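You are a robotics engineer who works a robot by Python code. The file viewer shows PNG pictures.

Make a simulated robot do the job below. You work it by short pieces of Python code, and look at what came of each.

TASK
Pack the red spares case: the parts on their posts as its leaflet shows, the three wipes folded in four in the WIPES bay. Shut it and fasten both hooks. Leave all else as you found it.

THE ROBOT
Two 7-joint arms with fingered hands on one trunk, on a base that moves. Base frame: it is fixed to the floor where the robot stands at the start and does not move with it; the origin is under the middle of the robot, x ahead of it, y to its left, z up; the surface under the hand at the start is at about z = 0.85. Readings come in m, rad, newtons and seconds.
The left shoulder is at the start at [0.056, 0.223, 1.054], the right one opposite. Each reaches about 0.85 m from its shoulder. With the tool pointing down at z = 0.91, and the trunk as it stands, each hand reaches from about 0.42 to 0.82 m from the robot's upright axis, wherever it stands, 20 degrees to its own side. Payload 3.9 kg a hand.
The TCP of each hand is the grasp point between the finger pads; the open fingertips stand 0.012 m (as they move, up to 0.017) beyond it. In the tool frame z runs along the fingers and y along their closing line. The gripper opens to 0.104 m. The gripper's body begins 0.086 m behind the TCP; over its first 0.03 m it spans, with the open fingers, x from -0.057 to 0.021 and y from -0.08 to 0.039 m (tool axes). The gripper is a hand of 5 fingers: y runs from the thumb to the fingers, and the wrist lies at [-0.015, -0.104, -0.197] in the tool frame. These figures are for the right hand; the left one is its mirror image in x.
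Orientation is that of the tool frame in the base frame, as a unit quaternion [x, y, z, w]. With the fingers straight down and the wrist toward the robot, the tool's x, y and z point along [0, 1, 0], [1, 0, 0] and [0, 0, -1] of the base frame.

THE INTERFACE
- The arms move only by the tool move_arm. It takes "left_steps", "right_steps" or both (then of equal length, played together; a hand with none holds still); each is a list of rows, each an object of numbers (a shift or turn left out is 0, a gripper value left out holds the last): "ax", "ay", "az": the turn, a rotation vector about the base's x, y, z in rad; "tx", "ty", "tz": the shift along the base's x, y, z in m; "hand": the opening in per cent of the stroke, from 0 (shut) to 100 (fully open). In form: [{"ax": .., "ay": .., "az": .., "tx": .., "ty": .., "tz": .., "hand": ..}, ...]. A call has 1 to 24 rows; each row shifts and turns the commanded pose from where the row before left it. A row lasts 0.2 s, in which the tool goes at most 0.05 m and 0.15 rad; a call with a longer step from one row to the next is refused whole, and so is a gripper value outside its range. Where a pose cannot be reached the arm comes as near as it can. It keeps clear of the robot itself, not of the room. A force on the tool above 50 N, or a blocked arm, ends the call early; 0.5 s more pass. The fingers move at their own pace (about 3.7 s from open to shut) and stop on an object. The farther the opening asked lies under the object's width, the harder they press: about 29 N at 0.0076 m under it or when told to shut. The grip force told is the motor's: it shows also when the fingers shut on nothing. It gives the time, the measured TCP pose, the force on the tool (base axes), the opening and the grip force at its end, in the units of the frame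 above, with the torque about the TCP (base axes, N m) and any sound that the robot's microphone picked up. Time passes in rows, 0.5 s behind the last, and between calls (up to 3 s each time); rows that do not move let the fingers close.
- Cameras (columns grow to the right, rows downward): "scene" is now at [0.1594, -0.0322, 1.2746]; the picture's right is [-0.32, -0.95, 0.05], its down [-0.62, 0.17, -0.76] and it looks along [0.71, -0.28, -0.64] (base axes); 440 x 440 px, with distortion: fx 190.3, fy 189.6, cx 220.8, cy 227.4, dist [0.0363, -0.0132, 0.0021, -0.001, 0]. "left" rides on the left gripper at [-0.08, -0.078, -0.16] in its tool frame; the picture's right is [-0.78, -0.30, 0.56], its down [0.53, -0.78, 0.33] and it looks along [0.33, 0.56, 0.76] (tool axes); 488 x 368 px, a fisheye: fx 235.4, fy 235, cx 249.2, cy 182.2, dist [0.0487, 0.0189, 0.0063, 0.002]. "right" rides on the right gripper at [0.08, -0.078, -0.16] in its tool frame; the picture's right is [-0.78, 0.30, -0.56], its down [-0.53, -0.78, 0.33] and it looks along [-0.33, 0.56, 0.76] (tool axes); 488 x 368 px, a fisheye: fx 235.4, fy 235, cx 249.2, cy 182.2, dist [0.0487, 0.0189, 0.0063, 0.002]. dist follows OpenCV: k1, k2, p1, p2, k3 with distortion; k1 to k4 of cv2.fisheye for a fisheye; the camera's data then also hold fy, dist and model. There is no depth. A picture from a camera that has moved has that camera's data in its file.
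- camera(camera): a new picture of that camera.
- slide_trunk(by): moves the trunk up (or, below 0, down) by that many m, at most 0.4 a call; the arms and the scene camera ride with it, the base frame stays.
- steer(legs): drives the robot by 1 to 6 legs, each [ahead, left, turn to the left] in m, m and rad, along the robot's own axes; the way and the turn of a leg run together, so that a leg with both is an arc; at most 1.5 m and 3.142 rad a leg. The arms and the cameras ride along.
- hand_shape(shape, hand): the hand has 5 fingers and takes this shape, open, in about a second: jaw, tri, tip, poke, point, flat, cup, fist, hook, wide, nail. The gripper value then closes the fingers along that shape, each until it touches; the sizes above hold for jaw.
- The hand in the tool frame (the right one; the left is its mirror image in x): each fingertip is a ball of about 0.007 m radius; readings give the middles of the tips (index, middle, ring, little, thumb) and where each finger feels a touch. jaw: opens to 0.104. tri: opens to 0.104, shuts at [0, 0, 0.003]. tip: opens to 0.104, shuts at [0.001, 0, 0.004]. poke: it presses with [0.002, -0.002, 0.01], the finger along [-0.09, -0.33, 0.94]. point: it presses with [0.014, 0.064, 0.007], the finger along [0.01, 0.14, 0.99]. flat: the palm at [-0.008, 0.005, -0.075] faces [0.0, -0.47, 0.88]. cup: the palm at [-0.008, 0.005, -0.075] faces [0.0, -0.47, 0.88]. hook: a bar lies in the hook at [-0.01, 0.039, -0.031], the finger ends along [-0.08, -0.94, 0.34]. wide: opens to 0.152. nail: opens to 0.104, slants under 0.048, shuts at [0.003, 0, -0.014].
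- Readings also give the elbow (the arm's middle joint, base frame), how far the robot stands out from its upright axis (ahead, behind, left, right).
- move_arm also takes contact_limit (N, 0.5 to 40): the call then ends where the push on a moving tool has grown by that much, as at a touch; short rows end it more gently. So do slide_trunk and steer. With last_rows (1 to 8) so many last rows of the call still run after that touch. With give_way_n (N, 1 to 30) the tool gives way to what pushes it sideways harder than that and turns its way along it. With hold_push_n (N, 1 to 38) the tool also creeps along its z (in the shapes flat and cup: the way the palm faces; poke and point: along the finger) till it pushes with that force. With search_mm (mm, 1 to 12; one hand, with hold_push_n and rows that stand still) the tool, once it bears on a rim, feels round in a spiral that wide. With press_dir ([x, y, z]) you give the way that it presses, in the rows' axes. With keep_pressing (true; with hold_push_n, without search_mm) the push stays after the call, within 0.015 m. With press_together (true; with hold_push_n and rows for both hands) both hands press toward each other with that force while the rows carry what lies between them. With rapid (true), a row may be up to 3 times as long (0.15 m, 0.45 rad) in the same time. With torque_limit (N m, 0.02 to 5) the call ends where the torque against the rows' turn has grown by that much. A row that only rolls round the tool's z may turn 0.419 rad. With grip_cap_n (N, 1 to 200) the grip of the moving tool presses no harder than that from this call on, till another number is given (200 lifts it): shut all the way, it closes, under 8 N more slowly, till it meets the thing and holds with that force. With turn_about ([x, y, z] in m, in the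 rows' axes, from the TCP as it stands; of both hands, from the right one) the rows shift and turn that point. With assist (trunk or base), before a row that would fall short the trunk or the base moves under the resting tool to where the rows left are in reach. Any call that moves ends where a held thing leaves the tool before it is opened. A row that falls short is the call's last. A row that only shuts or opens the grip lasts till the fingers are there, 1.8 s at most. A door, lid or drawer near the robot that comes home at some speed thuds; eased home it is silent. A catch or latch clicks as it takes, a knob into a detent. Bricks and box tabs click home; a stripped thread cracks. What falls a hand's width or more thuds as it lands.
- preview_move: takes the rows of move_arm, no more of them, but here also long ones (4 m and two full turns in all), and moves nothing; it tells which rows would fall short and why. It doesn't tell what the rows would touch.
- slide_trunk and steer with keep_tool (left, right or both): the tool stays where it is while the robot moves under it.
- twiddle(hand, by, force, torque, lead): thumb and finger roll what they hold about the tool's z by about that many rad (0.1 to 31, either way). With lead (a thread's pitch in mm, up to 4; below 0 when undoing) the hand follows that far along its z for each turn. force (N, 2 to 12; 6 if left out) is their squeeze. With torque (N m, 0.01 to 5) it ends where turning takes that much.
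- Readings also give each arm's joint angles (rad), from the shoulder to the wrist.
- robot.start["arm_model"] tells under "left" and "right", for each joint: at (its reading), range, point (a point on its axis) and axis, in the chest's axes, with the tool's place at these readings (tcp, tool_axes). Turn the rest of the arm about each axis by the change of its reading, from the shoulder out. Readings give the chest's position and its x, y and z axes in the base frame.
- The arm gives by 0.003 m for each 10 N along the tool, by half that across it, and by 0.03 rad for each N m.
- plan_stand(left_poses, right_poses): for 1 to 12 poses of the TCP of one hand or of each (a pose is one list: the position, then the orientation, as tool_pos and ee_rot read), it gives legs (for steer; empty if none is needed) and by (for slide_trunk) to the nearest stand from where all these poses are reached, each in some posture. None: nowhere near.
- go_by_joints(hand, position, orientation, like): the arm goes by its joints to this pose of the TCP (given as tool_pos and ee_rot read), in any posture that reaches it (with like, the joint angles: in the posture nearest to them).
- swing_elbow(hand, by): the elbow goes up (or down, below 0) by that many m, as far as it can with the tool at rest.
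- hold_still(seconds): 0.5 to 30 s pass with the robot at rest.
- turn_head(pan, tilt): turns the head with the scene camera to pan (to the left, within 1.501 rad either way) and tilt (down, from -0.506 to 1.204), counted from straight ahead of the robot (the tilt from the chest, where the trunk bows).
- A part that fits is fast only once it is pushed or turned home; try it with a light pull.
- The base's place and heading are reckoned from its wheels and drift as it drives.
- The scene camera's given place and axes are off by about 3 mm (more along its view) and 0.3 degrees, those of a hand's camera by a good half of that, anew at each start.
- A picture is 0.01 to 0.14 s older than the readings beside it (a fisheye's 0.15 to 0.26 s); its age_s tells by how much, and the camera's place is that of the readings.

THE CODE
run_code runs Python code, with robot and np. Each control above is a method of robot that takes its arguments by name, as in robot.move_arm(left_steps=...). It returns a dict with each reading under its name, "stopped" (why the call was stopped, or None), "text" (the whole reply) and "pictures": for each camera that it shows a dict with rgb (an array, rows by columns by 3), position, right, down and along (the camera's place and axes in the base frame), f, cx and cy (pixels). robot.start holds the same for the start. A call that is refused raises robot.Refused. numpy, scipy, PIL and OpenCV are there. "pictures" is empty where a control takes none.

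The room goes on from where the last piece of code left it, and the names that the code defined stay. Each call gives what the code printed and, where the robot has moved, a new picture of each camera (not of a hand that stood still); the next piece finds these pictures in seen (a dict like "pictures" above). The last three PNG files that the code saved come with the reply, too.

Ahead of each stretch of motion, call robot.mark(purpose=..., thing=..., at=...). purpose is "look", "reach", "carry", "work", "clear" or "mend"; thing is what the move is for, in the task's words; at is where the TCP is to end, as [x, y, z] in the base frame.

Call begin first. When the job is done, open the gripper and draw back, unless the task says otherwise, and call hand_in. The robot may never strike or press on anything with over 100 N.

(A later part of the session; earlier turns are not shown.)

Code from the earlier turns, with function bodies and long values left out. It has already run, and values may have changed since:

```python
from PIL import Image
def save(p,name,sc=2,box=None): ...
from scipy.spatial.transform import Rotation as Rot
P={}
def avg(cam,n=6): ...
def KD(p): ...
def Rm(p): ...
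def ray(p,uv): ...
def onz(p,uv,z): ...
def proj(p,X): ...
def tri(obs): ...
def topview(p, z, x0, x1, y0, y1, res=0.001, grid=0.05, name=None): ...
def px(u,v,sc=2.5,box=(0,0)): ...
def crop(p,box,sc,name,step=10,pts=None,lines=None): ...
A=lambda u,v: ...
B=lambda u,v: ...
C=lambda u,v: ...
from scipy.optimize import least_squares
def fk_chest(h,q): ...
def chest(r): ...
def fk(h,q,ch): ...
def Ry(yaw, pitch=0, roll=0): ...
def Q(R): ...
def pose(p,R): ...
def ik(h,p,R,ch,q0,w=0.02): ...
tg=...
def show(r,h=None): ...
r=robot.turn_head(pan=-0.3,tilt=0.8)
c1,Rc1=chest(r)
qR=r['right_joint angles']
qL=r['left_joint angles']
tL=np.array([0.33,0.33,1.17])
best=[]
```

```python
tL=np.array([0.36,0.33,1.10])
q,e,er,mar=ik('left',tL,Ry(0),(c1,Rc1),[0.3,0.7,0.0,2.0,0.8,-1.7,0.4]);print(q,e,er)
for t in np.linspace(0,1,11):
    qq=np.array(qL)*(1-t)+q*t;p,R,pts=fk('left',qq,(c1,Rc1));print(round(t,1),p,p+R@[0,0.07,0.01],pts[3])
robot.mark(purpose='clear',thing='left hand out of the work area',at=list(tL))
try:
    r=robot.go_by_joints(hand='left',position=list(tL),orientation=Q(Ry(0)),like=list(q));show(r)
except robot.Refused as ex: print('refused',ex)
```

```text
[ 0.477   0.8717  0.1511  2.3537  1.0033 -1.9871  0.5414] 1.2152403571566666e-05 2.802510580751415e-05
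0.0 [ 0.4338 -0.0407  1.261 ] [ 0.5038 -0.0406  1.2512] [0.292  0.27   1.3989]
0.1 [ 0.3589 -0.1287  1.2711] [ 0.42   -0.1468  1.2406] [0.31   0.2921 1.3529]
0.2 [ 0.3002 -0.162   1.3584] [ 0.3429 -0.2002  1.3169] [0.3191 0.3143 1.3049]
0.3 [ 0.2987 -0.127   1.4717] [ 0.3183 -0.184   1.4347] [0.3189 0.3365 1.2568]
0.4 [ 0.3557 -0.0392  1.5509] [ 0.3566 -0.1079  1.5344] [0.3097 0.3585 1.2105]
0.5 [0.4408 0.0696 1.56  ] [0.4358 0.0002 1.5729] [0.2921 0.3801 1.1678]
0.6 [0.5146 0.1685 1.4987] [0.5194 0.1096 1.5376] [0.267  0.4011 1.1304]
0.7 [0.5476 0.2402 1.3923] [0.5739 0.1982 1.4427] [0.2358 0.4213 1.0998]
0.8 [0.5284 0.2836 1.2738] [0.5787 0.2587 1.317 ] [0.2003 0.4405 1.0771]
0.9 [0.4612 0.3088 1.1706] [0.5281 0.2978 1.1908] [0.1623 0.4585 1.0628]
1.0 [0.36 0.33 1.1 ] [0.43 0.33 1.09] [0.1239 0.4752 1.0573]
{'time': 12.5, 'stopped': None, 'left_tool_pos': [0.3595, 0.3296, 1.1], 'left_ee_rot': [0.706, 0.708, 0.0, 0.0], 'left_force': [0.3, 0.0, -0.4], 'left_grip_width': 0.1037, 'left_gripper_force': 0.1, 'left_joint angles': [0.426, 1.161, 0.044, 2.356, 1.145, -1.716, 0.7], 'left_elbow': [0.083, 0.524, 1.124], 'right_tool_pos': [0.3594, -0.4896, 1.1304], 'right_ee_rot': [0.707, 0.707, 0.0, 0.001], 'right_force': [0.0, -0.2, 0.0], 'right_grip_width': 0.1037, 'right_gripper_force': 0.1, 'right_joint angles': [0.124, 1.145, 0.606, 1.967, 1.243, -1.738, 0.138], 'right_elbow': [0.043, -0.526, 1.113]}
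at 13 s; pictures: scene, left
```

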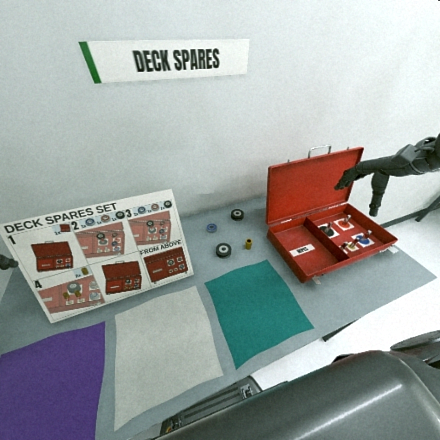

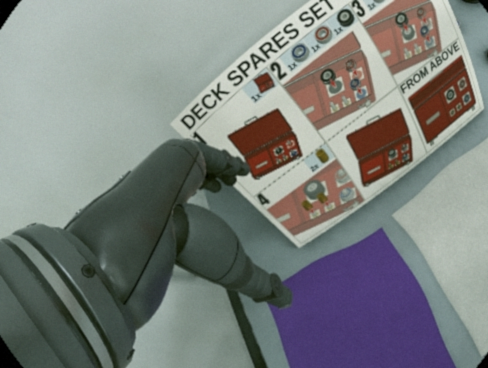

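```python
from scipy.spatial.transform import Slerp
from scipy.interpolate import PchipInterpolator
LAST=[r]
def upd(r): 
    if 'right_tool_pos' in r: LAST[0]=r
    return r
def cur(h):
    r=LAST[0];return np.array(r[h+'_tool_pos']),Rot.from_quat(r[h+'_ee_rot']).as_matrix()
def path(h,wps,v=0.04,w=0.12,ease=True,n=None,start=None,rnd=0.03):
    # wps: list of (pos,R or None,hand or None); corners are rounded; returns list of (pos,R,hand)
    p0,Rr=cur(h) if start is None else start
    ps=[np.array(p0,float)];Rs=[Rr];hs=[None]
    for wp in wps:
        wp=list(wp)+[None]*(3-len(wp))
        ps.append(ps[-1] if wp[0] is None else np.array(wp[0],float));Rs.append(Rs[-1] if wp[1] is None else wp[1]);hs.append(wp[2])
    T=[0]
    for i in range(1,len(ps)):
        T.append(T[-1]+max(np.linalg.norm(ps[i]-ps[i-1])/v,Rot.from_matrix(Rs[i]@Rs[i-1].T).magnitude()/w,1e-3))
    T=np.array(T);tot=T[-1];ps=np.array(ps);sl=Slerp(T,Rot.from_matrix(np.array(Rs)))
    N=n or max(1,int(np.ceil(tot+(1.5 if ease and tot>1.5 else 0))))
    wts=np.ones(N)
    if ease and N>=4: wts[0]=0.5;wts[-1]=0.35;wts[-2]=0.75
    ts=np.cumsum(wts)/wts.sum()*tot;out=[]
    for t in ts:
        t=min(t,tot);d=min(rnd/v,t,tot-t)
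        tt=np.linspace(t-d,t+d,9)
        p=np.array([np.interp(tt,T,ps[:,k]).mean() for k in range(3)])
        i=min(max(np.searchsorted(T,t-1e-9),1),len(T)-1)
        hv=None
        for j in range(1,i+1):
            if hs[j] is not None: hv=hs[j]
        out.append((p,sl([t]).as_matrix()[0],hv))
    return out
def rows(h,pl,start=None):
    p,Rr=cur(h) if start is None else start;out=[]
    for q,Rq,hv in pl:
        d=q-p;a=Rot.from_matrix(Rq@Rr.T).as_rotvec()
        row=dict(tx=float(d[0]),ty=float(d[1]),tz=float(d[2]),ax=float(a[0]),ay=float(a[1]),az=float(a[2]))
        if hv is not None: row['hand']=float(hv)
        out.append(row);p,Rr=q,Rq
    return out
def mv(h,rws,quiet=False,**kw):
    while rws:
        part,rws=rws[:24],rws[24:]
        r=upd(robot.move_arm(**{h+'_steps':part},**kw))
        if r['stopped']: break
    if not quiet: show(r,h)
    return r
def go(h,wps,v=0.04,w=0.12,extra=0,quiet=False,rnd=0.03,**kw):
    return mv(h,rows(h,path(h,wps,v,w,rnd=rnd))+[{'tx':0.0}]*extra,quiet=quiet,**kw)
def prev(h,wps,**kw):
    rw=rows(h,path(h,wps,**kw));print(len(rw),robot.preview_move(**{h+'_steps':rw[:24]})['text'])
def pc(w): return float(np.clip(100*w/0.104,0,100))
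robot.mark(purpose='reach',thing='blue bearing',at=[0.46,-0.33,1.07])
r=go('right',[((0.45,-0.36,1.08),Ry(0))])
P['r2']=r['pictures']['right']
r=upd(robot.steer(legs=[[0.03,-0.25,0.0]],keep_tool='right'));print(r['text'])
```

```text
{'time': 14.8, 'stopped': None, 'right_tool_pos': [0.4506, -0.3594, 1.0808], 'right_ee_rot': [0.707, 0.707, 0.001, -0.002], 'right_force': [0.1, -0.2, -0.1], 'right_grip_width': 0.1037, 'right_gripper_force': 0.1, 'right_joint angles': [0.656, 1.051, -0.23, 2.019, 1.012, -1.609, 0.503], 'right_elbow': [0.128, -0.505, 1.113]}
  >> right joints allow a turn about the tool's z of: [2.618, -3.316]
Traceback (most recent call last):
  File "code14", line 57, in <module>
    P['r2']=r['pictures']['right']
            ~~~~~~~~~~~~~^^^^^^^^^
KeyError: 'right'
at 15 s; pictures: scene, right
```

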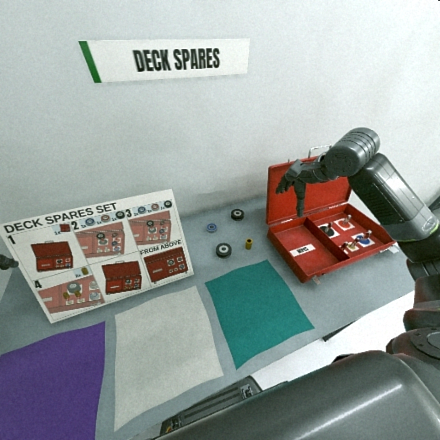

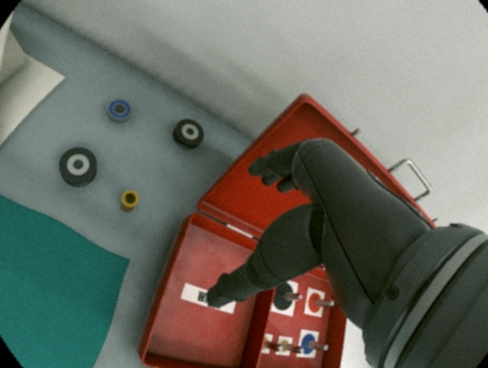

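```python
P['r2']=avg('right',3);P['s4']=avg('scene',4)
r=upd(robot.steer(legs=[[0.03,-0.25,0.0]],keep_tool='right'));print(r['text'])
```

```text
time: 20.3
left_tool_pos: [0.3929, 0.0779, 1.0989]
left_ee_rot: [0.71, 0.705, -0.001, 0.001]
left_force: [0.0, 0.2, 0.0]
left_torque: [-0.01, -0.01, -0.01]
left_grip_width: 0.1037
left_gripper_force: 0.1
left_shape: jaw
left_fingertips: [[-0.0057, 0.0575, 0.0035], [0.011, 0.0594, 0.0033], [0.0282, 0.0601, 0.0005], [0.0426, 0.0575, -0.0191], [-0.0006, -0.0586, 0.0012]]
left_joint angles: [0.424, 1.161, 0.045, 2.356, 1.147, -1.716, 0.7]
left_elbow: [0.118, 0.273, 1.124]
right_tool_pos: [0.4497, -0.3623, 1.0806]
right_ee_rot: [0.71, 0.704, 0.0, -0.001]
right_force: [0.1, -0.2, 0.0]
right_torque: [0.02, 0.03, 0.02]
right_grip_width: 0.1037
right_gripper_force: 0.0
right_shape: jaw
right_fingertips: [[0.0057, 0.058, 0.0031], [-0.011, 0.0589, 0.0042], [-0.0281, 0.0593, -0.0001], [-0.0432, 0.0564, -0.0192], [0.0, -0.0592, 0.0026]]
right_joint angles: [1.07, 0.504, -0.829, 2.197, 0.724, -2.011, 1.105]
right_elbow: [0.302, -0.621, 1.103]
trunk travel left (down, up): [-0.348, 0.043]
robot x, y, heading: [0.0277, -0.251, -0.006]
stands out: [0.5, 0.34, 0.6, 0.44]
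chest position: [0.0025, -0.2484, 1.2339]
chest axes: [[0.9999, -0.0091, -0.0083], [0.0091, 1.0, -0.001], [0.0083, 0.0009, 1.0]]
head pan, tilt: [-0.298, 0.798]
at 20 s; pictures: scene, left
```

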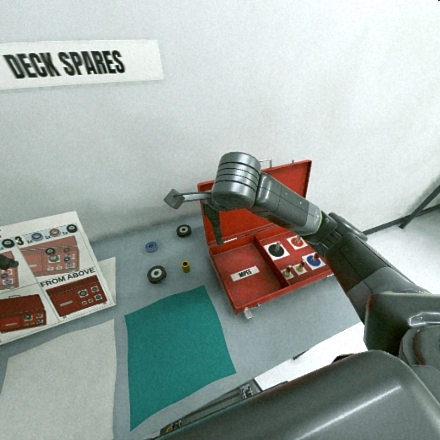

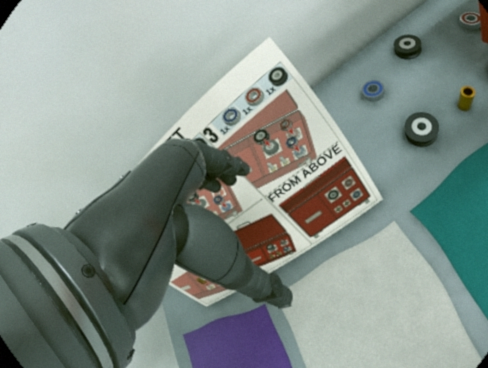

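```python
P['s5']=avg('scene',5);P['r3']=avg('right',3);P['l2']=avg('left',3)
print('blue through hinge gap',onz(P['r0'],C(675,335),0.865))
robot.mark(purpose='reach',thing='blue bearing',at=[0.62,-0.154,0.863])
r=upd(robot.hand_shape(shape='tri',hand='right'));print(r['right_fingertips'])
wp=[((0.50,-0.22,1.03),Ry(10),pc(0.07)),((0.60,-0.16,0.94),Ry(20))]
prev('right',wp)
r=go('right',wp);print(r['right_fingertips'])
```

```text
blue through hinge gap [ 0.5773 -0.5252  0.865 ]
[[0.0077, 0.0586, 0.0029], [-0.0084, 0.059, 0.004], [-0.0246, -0.0085, -0.0498], [-0.0357, -0.0093, -0.0561], [0.0, -0.0592, 0.0026]]
10 every row is in reach
right fingertips at the last pose, as now bent (base frame): [[0.651, -0.134, 0.937], [0.658, -0.15, 0.936], [0.601, -0.188, 0.99], [0.604, -0.198, 0.996], [0.544, -0.181, 0.938]]
{'time': 24.1, 'stopped': None, 'right_tool_pos': [0.6, -0.1606, 0.9393], 'right_ee_rot': [0.575, 0.818, -0.001, 0.0], 'right_force': [0.0, -0.2, 0.0], 'right_grip_width': 0.0702, 'right_gripper_force': 0.0, 'right_joint angles': [1.18, 0.033, -1.258, 1.201, 0.651, -1.201, 0.78], 'right_elbow': [0.345, -0.468, 1.113]}
  >> right joints allow a turn about the tool's z of: [1.047, -1.222]
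[[0.0081, 0.0404, 0.004], [-0.0092, 0.0418, 0.0037], [-0.0248, -0.0067, -0.0551], [-0.0359, -0.0077, -0.061], [-0.0005, -0.0419, 0.003]]
at 24 s; pictures: scene, right
```

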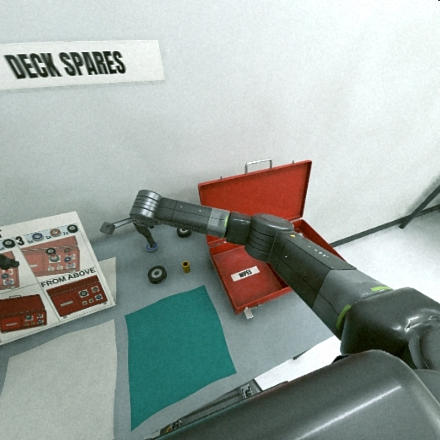

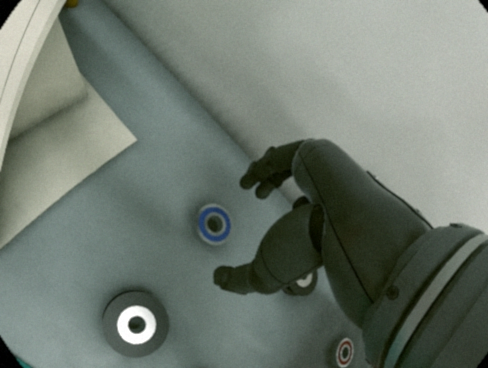

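```python
P['r4']=avg('right',5);P['s6']=avg('scene',3)
save(P['r4'],'a.png',2.5)
print('yellow hidden',onz(P['r4'],(72,4),0.857))
_=crop(P['r4'],(90,190,260,365),6,'b.png')
topview(P['r4'],0.853,0.4,0.8,-0.6,0.35,res=0.0008,name='c.png');
```

```text
yellow hidden [0.6563 0.2241 0.857 ]
at 24 s; pictures: a.png, b.png, c.png
```

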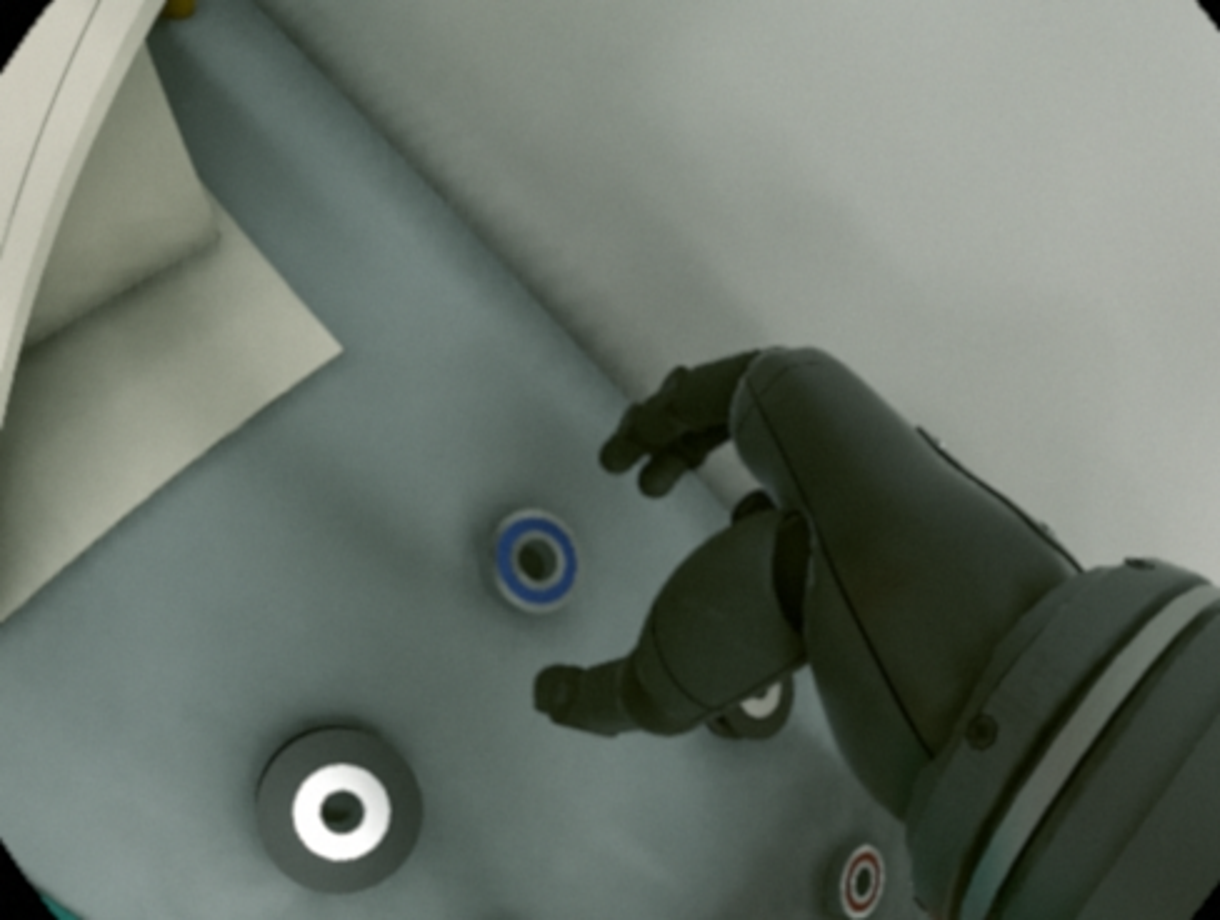

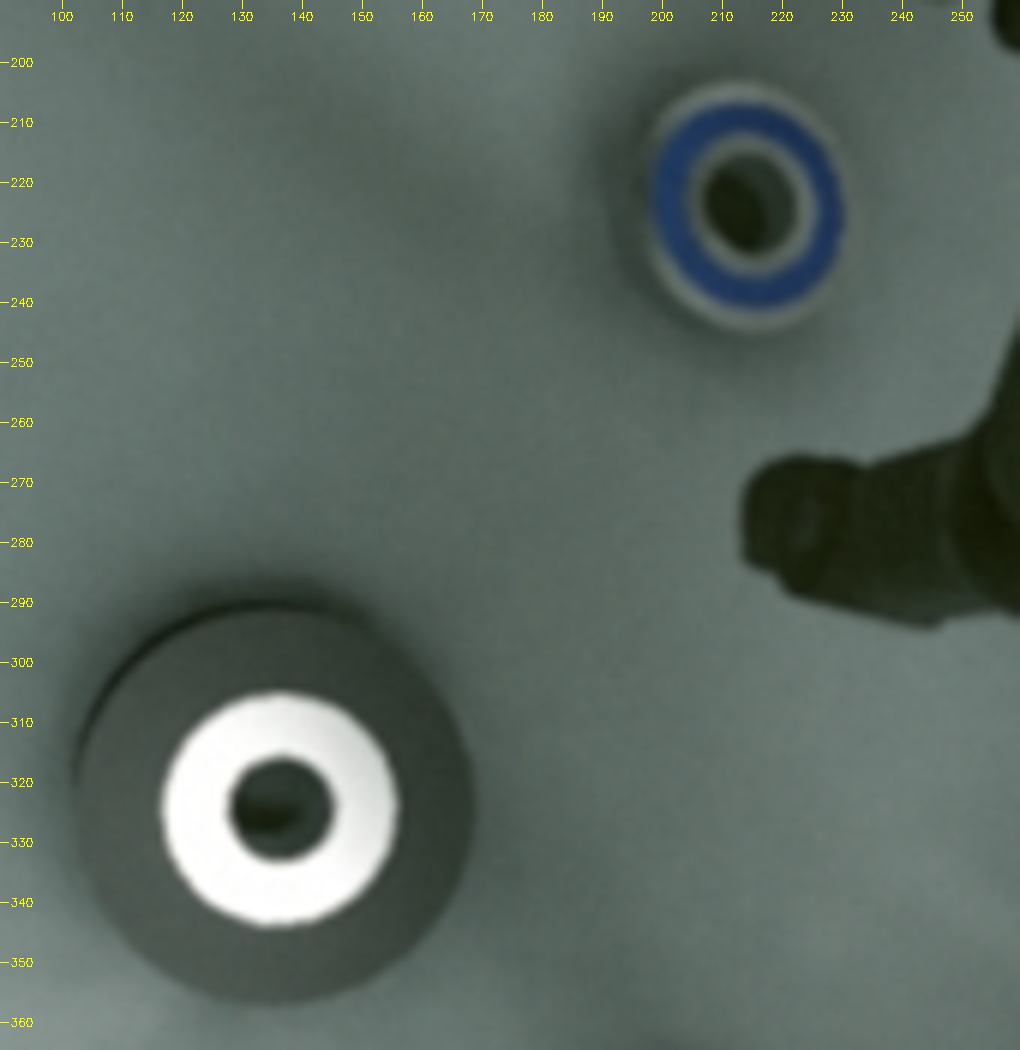

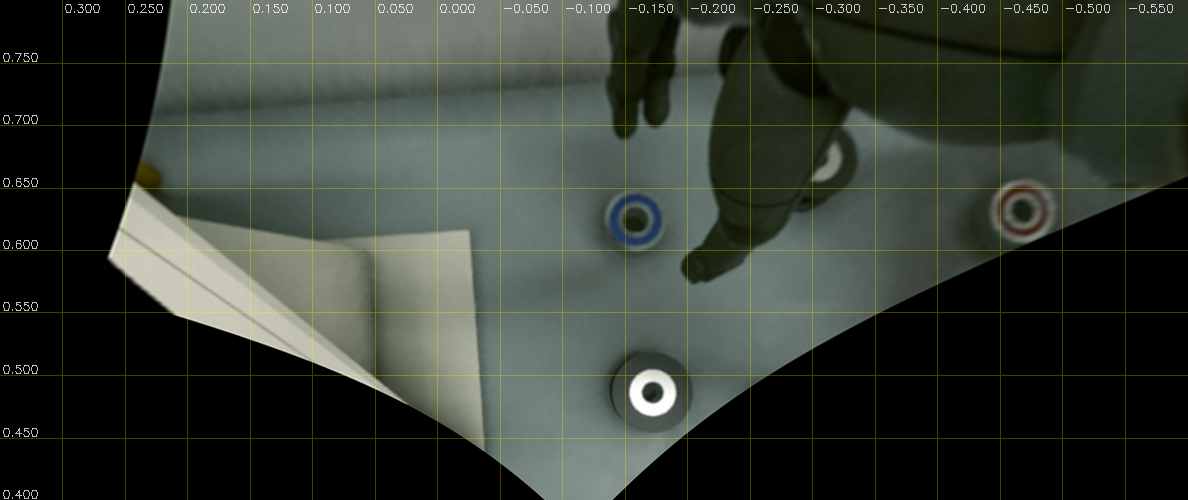

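```python
from scipy.ndimage import map_coordinates, gaussian_filter
def samp(p,X):
    uv=proj(p,X);im=p['rgb'].astype(float)
    return np.stack([map_coordinates(im[:,:,k],[uv[:,1],uv[:,0]],order=1,mode='nearest') for k in range(3)],1)
def ringfit(p,c,r0,feat,sign=-1,dr=0.005,n=48,it=3,sel=None):
    # edge of a circle on plane z=c[2]; feat(rgb)->scalar ; sign -1: falls outward
    c=np.array(c,float)
    for _ in range(it):
        E=[]
        for a in np.linspace(0,2*np.pi,n,endpoint=False):
            if sel is not None and not sel(np.degrees(a)): continue
            rr=np.linspace(max(r0-dr,0.001),r0+dr,61);X=c+np.outer(rr,[np.cos(a),np.sin(a),0])
            g=sign*np.gradient(gaussian_filter(feat(samp(p,X)),2.5));i=np.argmax(g);E.append(X[i,:2])
        E=np.array(E)
        o=least_squares(lambda v:np.hypot(*(E-v[:2]).T)-v[2],[c[0],c[1],r0],loss='cauchy',f_scale=0.0004)
        c[:2]=o.x[:2];r0=o.x[2];dr=max(dr*0.7,0.002)
    return c,r0,np.median(np.abs(o.fun))
fblue=lambda c:c[:,2]-(c[:,0]+c[:,1])/2
fred=lambda c:c[:,0]-(c[:,2]+c[:,1])/2
fyel=lambda c:(c[:,0]+c[:,1])/2-c[:,2]
flum=lambda c:c.mean(1)
obs=[]
for k in ('r3','r4','s5','l2'):
    c,rr,e=ringfit(P[k],(0.62,-0.155,0.865),0.018,fblue,dr=0.006);print(k,c,rr,e);obs.append((P[k],proj(P[k],c)[0]))
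print(tri(obs),tri(obs[:2]))
obs=[]
for k in ('r3','r4','s5','l2'):
    c,rr,e=ringfit(P[k],(0.486,-0.168,0.873),0.017,flum,dr=0.006);print(k,c,rr,e);obs.append((P[k],proj(P[k],c)[0]))
print(tri(obs),tri(obs[:2]))
print('sheave outer',ringfit(P['r4'],(0.486,-0.17,0.873),0.029,flum,sign=1,dr=0.004),'hole',ringfit(P['r4'],(0.486,-0.17,0.873),0.007,flum,sign=1,dr=0.004))
topview(P['r4'],0.865,0.59,0.65,-0.185,-0.125,res=0.0001,grid=0.01,name='a.png');
```

```text
r3 [ 0.6179 -0.1549  0.865 ] 0.019785309116296286 0.00028563998261686013
r4 [ 0.6182 -0.1558  0.865 ] 0.01947695693972048 0.00012341013170355346
s5 [ 0.6202 -0.1572  0.865 ] 0.02091673255167211 0.0012270373816101118
l2 [ 0.6196 -0.1595  0.865 ] 0.020113212626100146 0.0003615202156668114
(array([ 0.6159, -0.1567,  0.8694]), [array([ 0.4, -0.1]), array([1. , 1.3]), array([-0.4,  0.2]), array([-0.3,  0.4])]) (array([ 0.6171, -0.1554,  0.8667]), [array([ 0.1, -0.1]), array([-0.2,  0.1])])
r3 [ 0.4866 -0.1668  0.873 ] 0.017343688797754754 0.00019010309652878025
r4 [ 0.4874 -0.167   0.873 ] 0.017176556439671548 7.312470510714708e-05
s5 [ 0.4889 -0.1686  0.873 ] 0.01700839041154254 0.0004099383448023207
l2 [ 0.4867 -0.1698  0.873 ] 0.01738520124143292 0.00022955016526490443
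(array([ 0.4867, -0.168 ,  0.8748]), [array([ 0.6, -0.1]), array([0.6, 1.7]), array([-0.3,  0.3]), array([-0.7,  0. ])]) (array([ 0.487 , -0.1669,  0.8727]), [array([ 0.2, -0.1]), array([-0.5,  0.1])])
sheave outer (array([ 0.4877, -0.1659,  0.873 ]), np.float64(0.03035991224136889), np.float64(0.0003441080285450423)) hole (array([ 0.4874, -0.167 ,  0.873 ]), np.float64(0.007806165509320182), np.float64(0.0001253986787271115))
at 24 s; pictures: a.png
```

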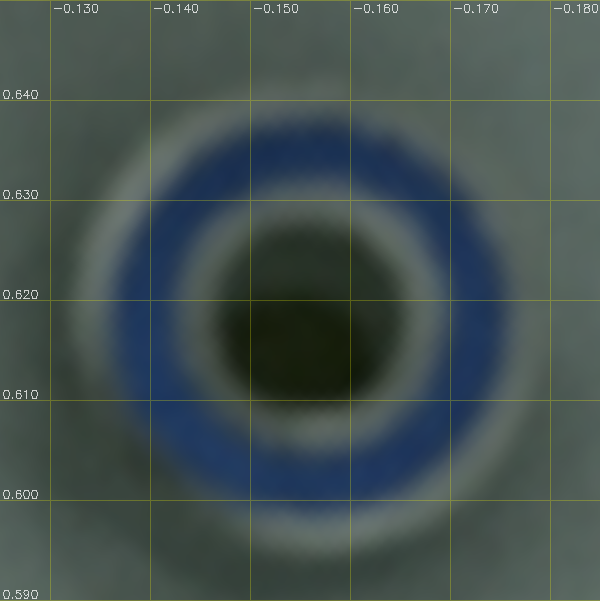

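```python
b=np.array([0.6173,-0.1555])
r=go('right',[((*b,0.90),Ry(20)),((*b,0.872),None)],v=0.025,quiet=True)
r=mv('right',[{'tz':-0.003}]*6,contact_limit=2.5)
print(r['right_fingertips'])
```

```text
{'time': 27.2, 'stopped': "stopped in row 6 (right hand): the force on the tool changed by as much as was asked; the commanded pose now lies on the row's line, as far along as the tool got", 'right_tool_pos': [0.6175, -0.1555, 0.8623], 'right_ee_rot': [0.575, 0.818, 0.001, 0.0], 'right_force': [-0.3, 0.0, 0.8], 'right_grip_width': 0.0706, 'right_gripper_force': 0.1, 'right_joint angles': [1.203, -0.028, -1.511, 0.958, 0.747, -0.925, 0.843], 'right_elbow': [0.345, -0.446, 1.115]}
  >> right_touch: [-, [-0.0129, 0.0423, 0.0121], -, -, -]
  >> right joints allow a turn about the tool's z of: [0.873, -0.873]
  >> stopped in row 6 (right hand): the force on the tool changed by as much as was asked; the commanded pose now lies on the row's line, as far along as the tool got
[[0.0091, 0.0408, 0.0047], [-0.0077, 0.0424, 0.0048], [-0.0248, -0.0067, -0.0551], [-0.0359, -0.0077, -0.061], [-0.0005, -0.0419, 0.003]]
at 27 s; pictures: scene, right
```

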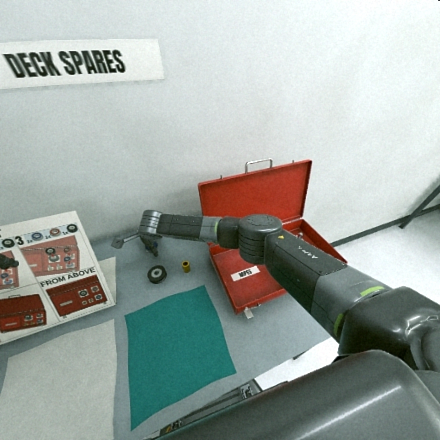

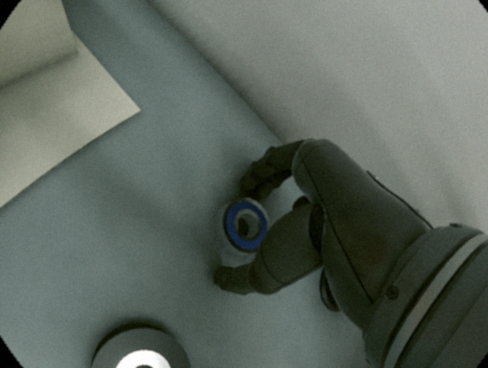

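```python
ZT=0.850
P['r5']=seen['right']
r=mv('right',[{'tz':0.0012,'hand':pc(0.055)},{'hand':0},{'hand':0},{'hand':0}],grip_cap_n=15)
print(r['right_fingertips'])
P['r6']=avg('right',3)
_=crop(P['r6'],(190,140,310,300),6,'a.png')
```

```text
{'time': 29.7, 'stopped': None, 'right_tool_pos': [0.6169, -0.1556, 0.8627], 'right_ee_rot': [0.575, 0.818, 0.0, 0.0], 'right_force': [0.1, -0.2, -0.1], 'right_grip_width': 0.0374, 'right_gripper_force': 10.2, 'right_joint angles': [1.203, -0.028, -1.51, 0.962, 0.749, -0.929, 0.841], 'right_elbow': [0.345, -0.447, 1.115]}
  >> right_touch: [[0.0073, 0.0193, 0.0039], [-0.0074, 0.0213, 0.0046], -, -, [-0.0022, -0.0237, 0.0026]]
  >> right joints allow a turn about the tool's z of: [0.873, -0.873]
[[0.009, 0.0233, 0.0046], [-0.0096, 0.0263, 0.0039], [-0.0237, -0.0058, -0.0626], [-0.036, -0.0068, -0.0696], [0.0, -0.0298, 0.0035]]
at 30 s; pictures: scene, right, a.png
```

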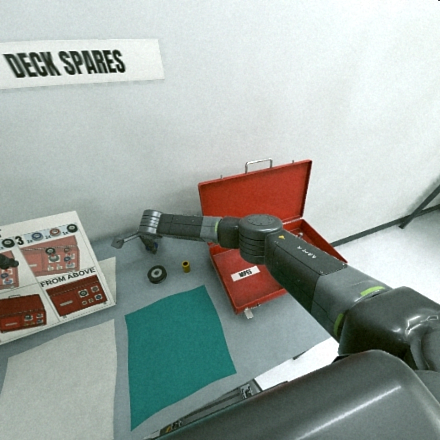

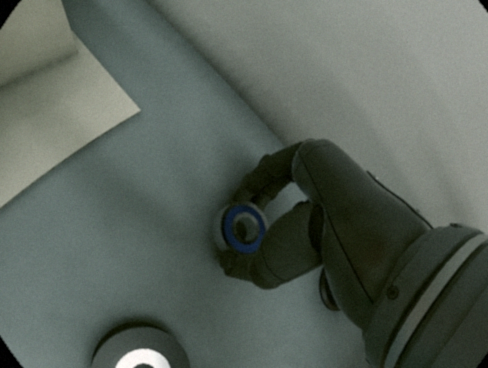

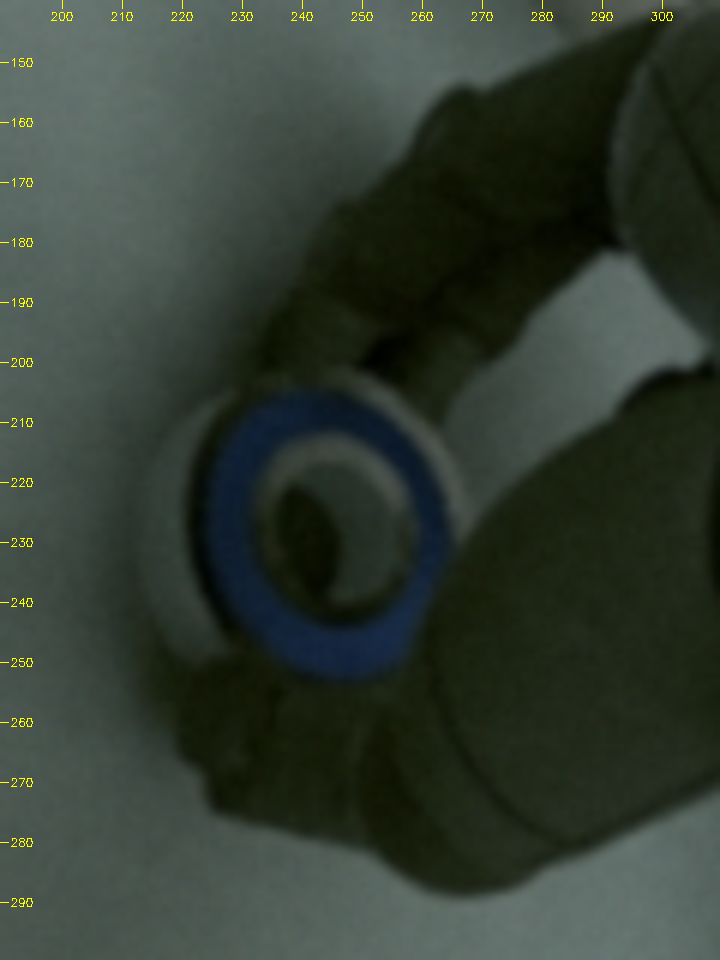

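```python
a=topview(P['r3'],0.858,0.27,0.57,-0.82,-0.52,res=0.0005,grid=0.02)
b_=topview(P['s5'],0.858,0.27,0.57,-0.82,-0.52,res=0.0005,grid=0.02)
Image.fromarray(np.hstack([a,b_])).save('a.png')
_=crop(P['r3'],(245,270,355,368),10,'b.png')
_=crop(P['s5'],(250,225,340,290),12,'c.png')
```

```text
at 30 s; pictures: a.png, b.png, c.png
```

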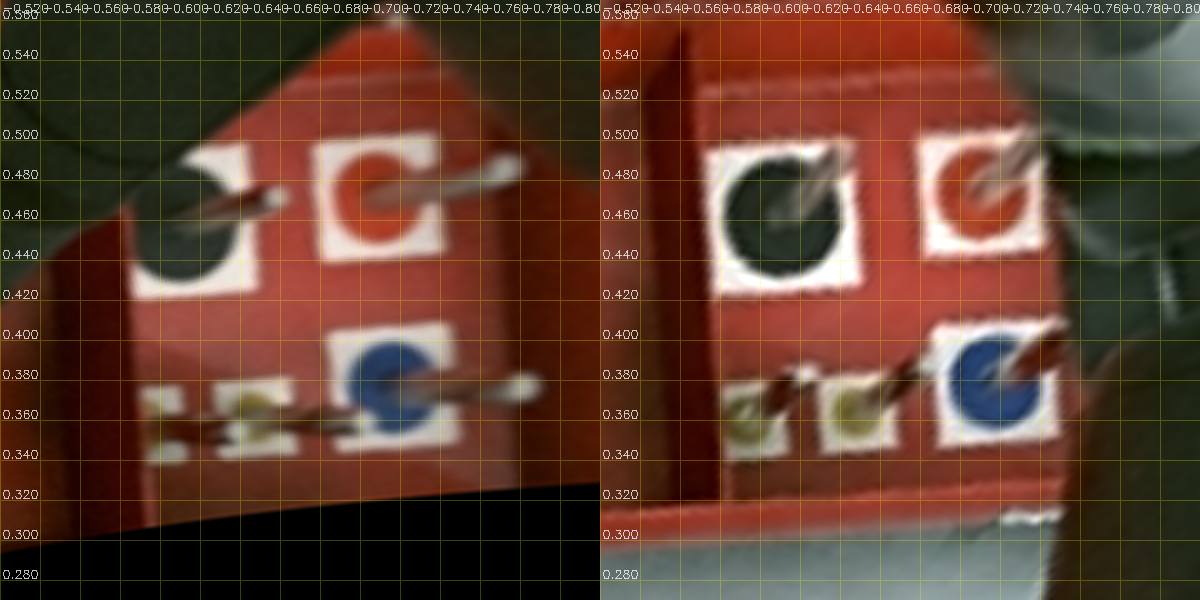

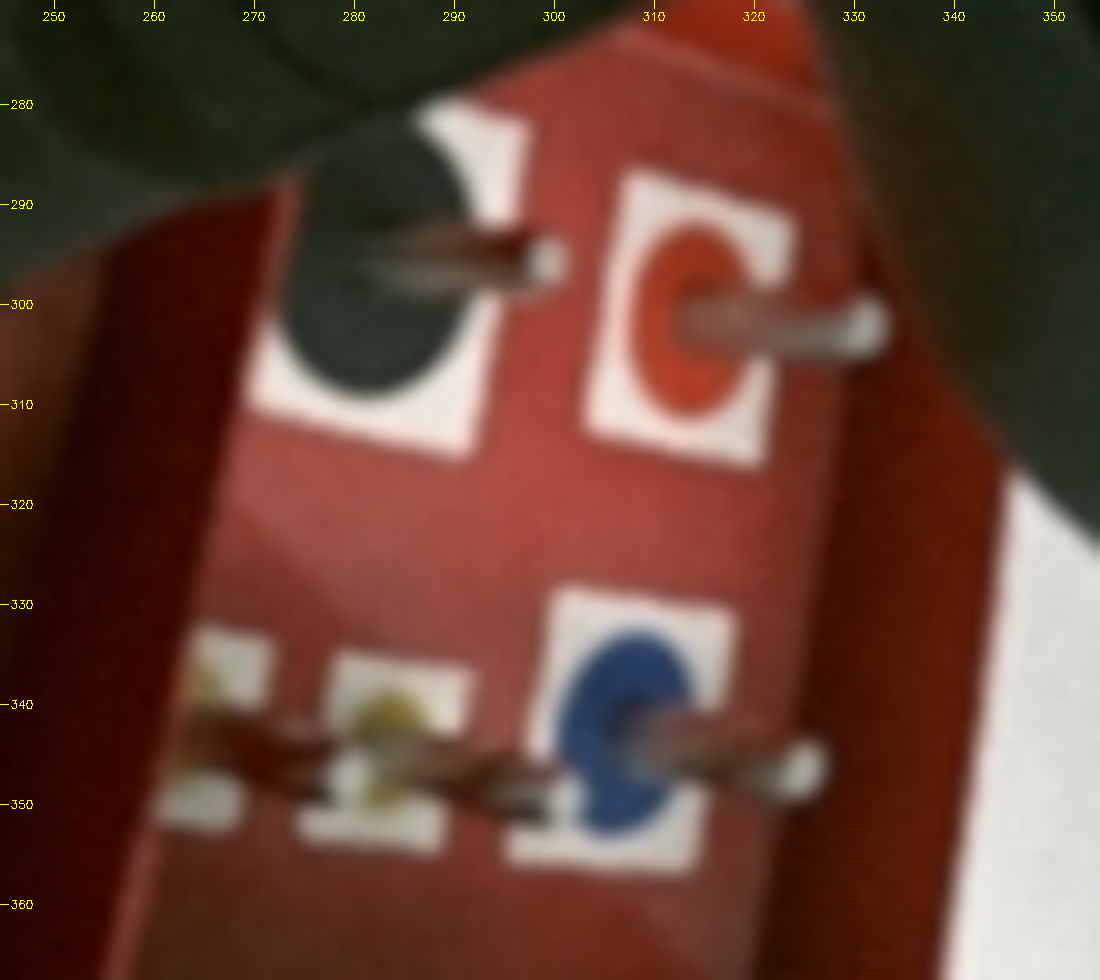

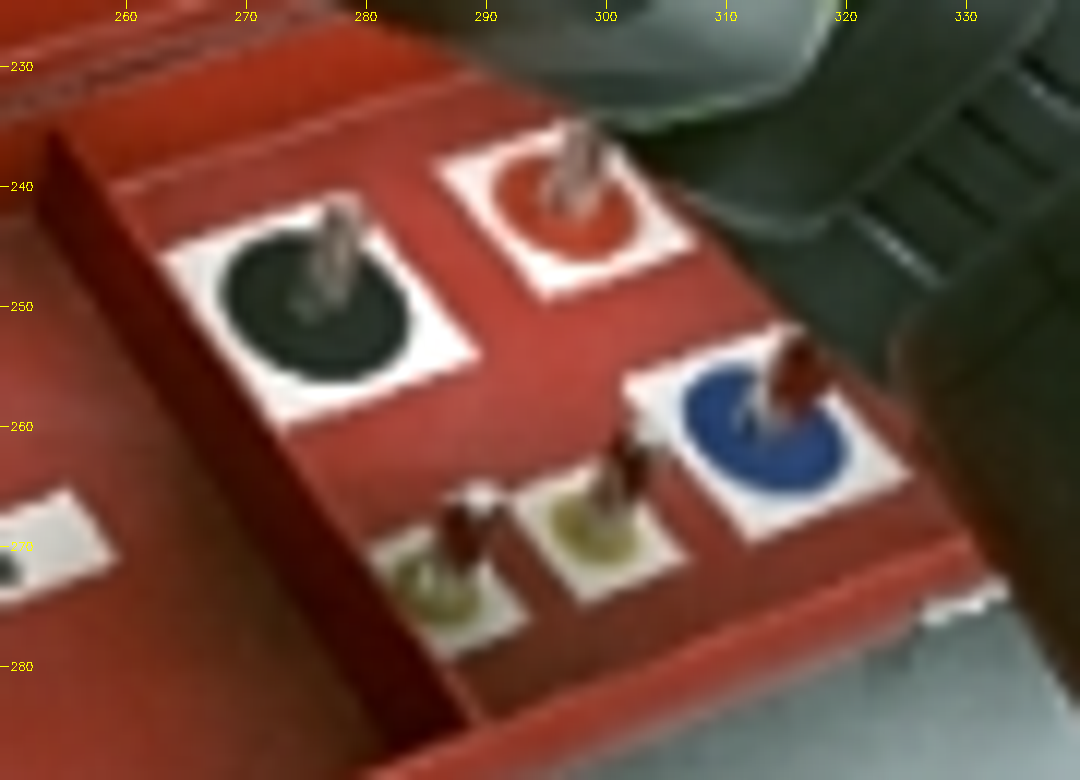

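```python
POST={'blue':np.array([0.377,-0.716]),'red':np.array([0.472,-0.709]),'black':np.array([0.459,-0.610]),'y1':np.array([0.359,-0.594]),'y2':np.array([0.362,-0.648])}
robot.mark(purpose='carry',thing='blue bearing',at=[0.377,-0.716,0.87])
wp=[((0.612,-0.157,0.92),None),((0.46,-0.25,0.975),Ry(15)),((0.40,-0.50,0.975),Ry(8)),((0.379,-0.70,0.96),Ry(5)),((0.379,-0.714,0.94),Ry(5))]
prev('right',wp)
r=go('right',wp);print(r['right_fingertips'])
P['r7']=avg('right',4)
_=crop(P['r7'],(150,120,330,320),5,'a.png')
```

```text
20 every row is in reach
right fingertips at the last pose, as now bent (base frame): [[0.402, -0.704, 0.936], [0.406, -0.721, 0.936], [0.374, -0.74, 1.003], [0.375, -0.751, 1.009], [0.35, -0.718, 0.937]]
{'time': 34.9, 'stopped': None, 'right_tool_pos': [0.3795, -0.7144, 0.9401], 'right_ee_rot': [0.672, 0.741, 0.003, 0.0], 'right_force': [0.1, 0.0, -1.0], 'right_grip_width': 0.036, 'right_gripper_force': 14.9, 'right_joint angles': [1.096, 1.751, -1.487, 2.019, 1.262, -0.548, 0.33], 'right_elbow': [0.003, -0.799, 1.254]}
  >> right_touch: [[0.0077, 0.0177, 0.0037], [-0.0094, 0.0215, 0.0047], -, -, [-0.0015, -0.0224, 0.0038]]
  >> right joints allow a turn about the tool's z of: [2.618, 0.0]
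[[0.0088, 0.0223, 0.0043], [-0.0088, 0.0247, 0.0043], [-0.0257, -0.0041, -0.0651], [-0.037, -0.005, -0.0694], [-0.0005, -0.0277, 0.0032]]
at 35 s; pictures: scene, right, a.png
```

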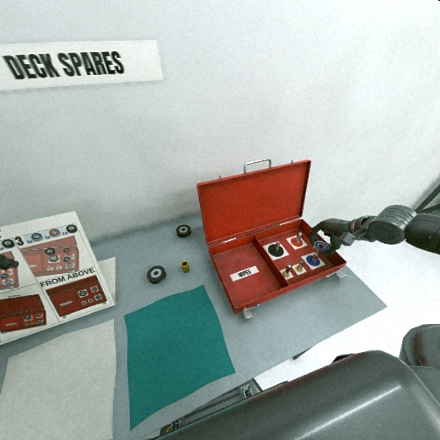

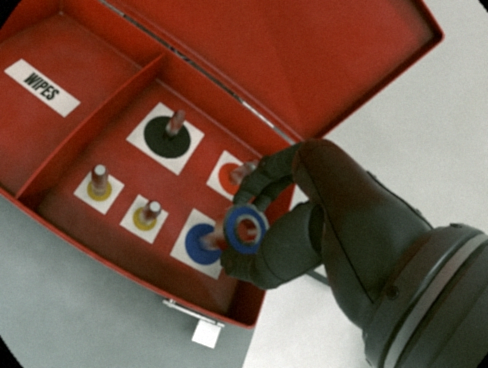

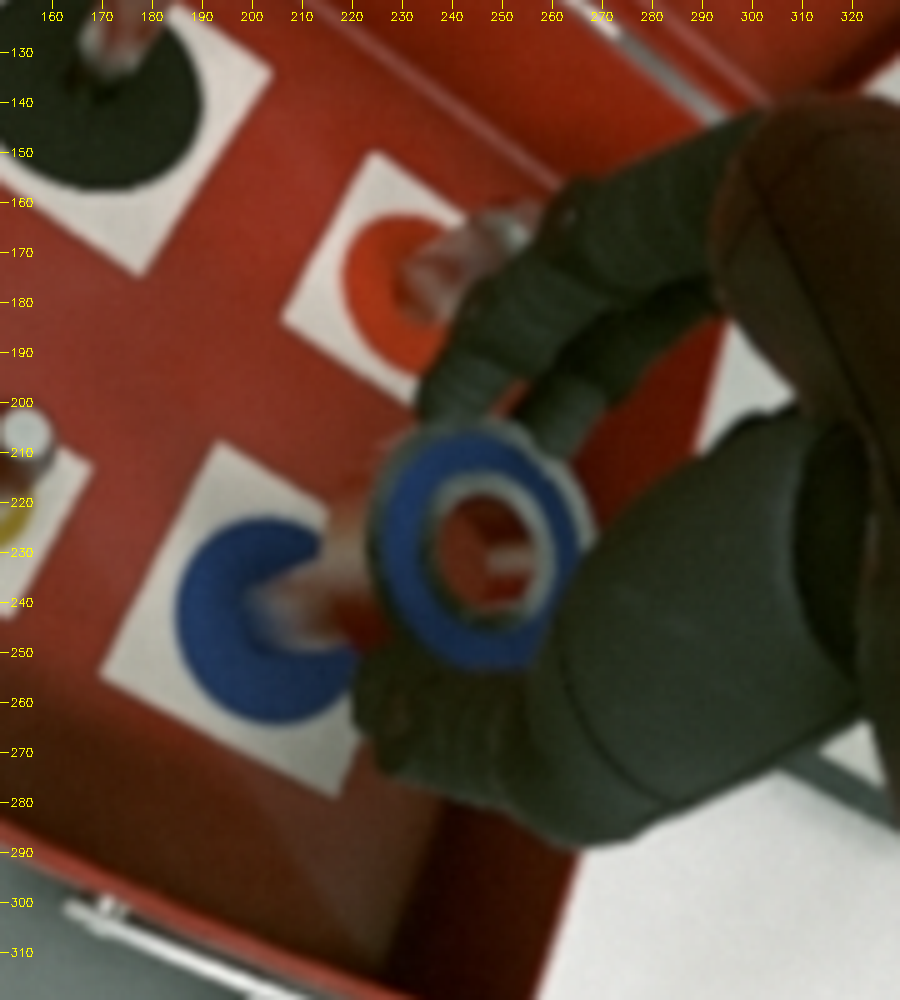

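```python
P['s7']=avg('scene',4)
fdark=lambda c:-c.mean(1)
fg=lambda c:-c[:,1]
res={}
for nm,feat,r0 in (('blue',lambda c:-c[:,0],0.0235),('black',fdark,0.03),('red',lambda c:-c[:,2],0.0235),('y1',lambda c:-c[:,2],0.012),('y2',lambda c:-c[:,2],0.012)):
    obs=[]
    for k in ('r7','r3','s7'):
        c,rr,e=ringfit(P[k],(*POST[nm],0.858),r0,feat,dr=0.004,sel=lambda a:not(250<a<330) if k!='s7' else not(290<a<345));print(nm,k,c,round(rr,4),round(e,4));obs.append((P[k],proj(P[k],c)[0]))
    print('   ',tri(obs[:2]))
tp,tR=cur('right')
for z in (0.002,0.000):
    c,rr,e=ringfit(P['r7'],(tp[0]-0.002,tp[1],tp[2]+z),0.0195,fblue,dr=0.005,sel=lambda a:not(170<a<260));print('held',c,rr,e,tR.T@(c-tp))
a=topview(P['r7'],0.858,0.27,0.57,-0.82,-0.52,res=0.0003,grid=0.02,name='a.png')
_=crop(P['r7'],(70,90,210,250),7,'b.png')
```

```text
blue r7 [ 0.3753 -0.717   0.858 ] 0.0231 0.0001
blue r3 [ 0.3764 -0.7167  0.858 ] 0.0229 0.0007
blue s7 [ 0.3793 -0.7174  0.858 ] 0.0234 0.0005
    (array([ 0.376 , -0.7175,  0.857 ]), [array([ 0.3, -0.2]), array([-0.1,  0.1])])
black r7 [ 0.4575 -0.6105  0.858 ] 0.0294 0.0002
black r3 [ 0.4581 -0.6114  0.858 ] 0.0286 0.0006
black s7 [ 0.4614 -0.6109  0.858 ] 0.0299 0.0006
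    (array([ 0.4576, -0.6106,  0.8585]), [array([ 0.3, -0.2]), array([-0.2,  0.1])])
red r7 [ 0.4697 -0.7093  0.858 ] 0.0227 0.0002
red r3 [ 0.471  -0.7089  0.858 ] 0.0225 0.0004
red s7 [ 0.4736 -0.7104  0.858 ] 0.0228 0.0008
    (array([ 0.471 , -0.7098,  0.8568]), [array([ 0.3, -0.1]), array([-0.1,  0.1])])
y1 r7 [ 0.3563 -0.5931  0.858 ] 0.0125 0.0002
y1 r3 [ 0.3568 -0.5934  0.858 ] 0.0124 0.0007
y1 s7 [ 0.3602 -0.595   0.858 ] 0.011 0.0008
    (array([ 0.3565, -0.5932,  0.8581]), [array([ 0.2, -0.2]), array([-0.1,  0.1])])
y2 r7 [ 0.3604 -0.6481  0.858 ] 0.0125 0.0001
y2 r3 [ 0.3617 -0.6478  0.858 ] 0.0121 0.0005
y2 s7 [ 0.3644 -0.6487  0.858 ] 0.0123 0.0006
    (array([ 0.3612, -0.6483,  0.8571]), [array([ 0.5, -0.3]), array([-0.2,  0.2])])
held [ 0.3766 -0.7172  0.9421] 0.01922649516068089 0.00031335373323692316 [-0.0025 -0.0031 -0.002 ]
held [ 0.3777 -0.7181  0.9401] 0.019467786277818113 0.0003159424394148357 [-0.0035 -0.0022 -0.    ]
at 35 s; pictures: a.png, b.png
```

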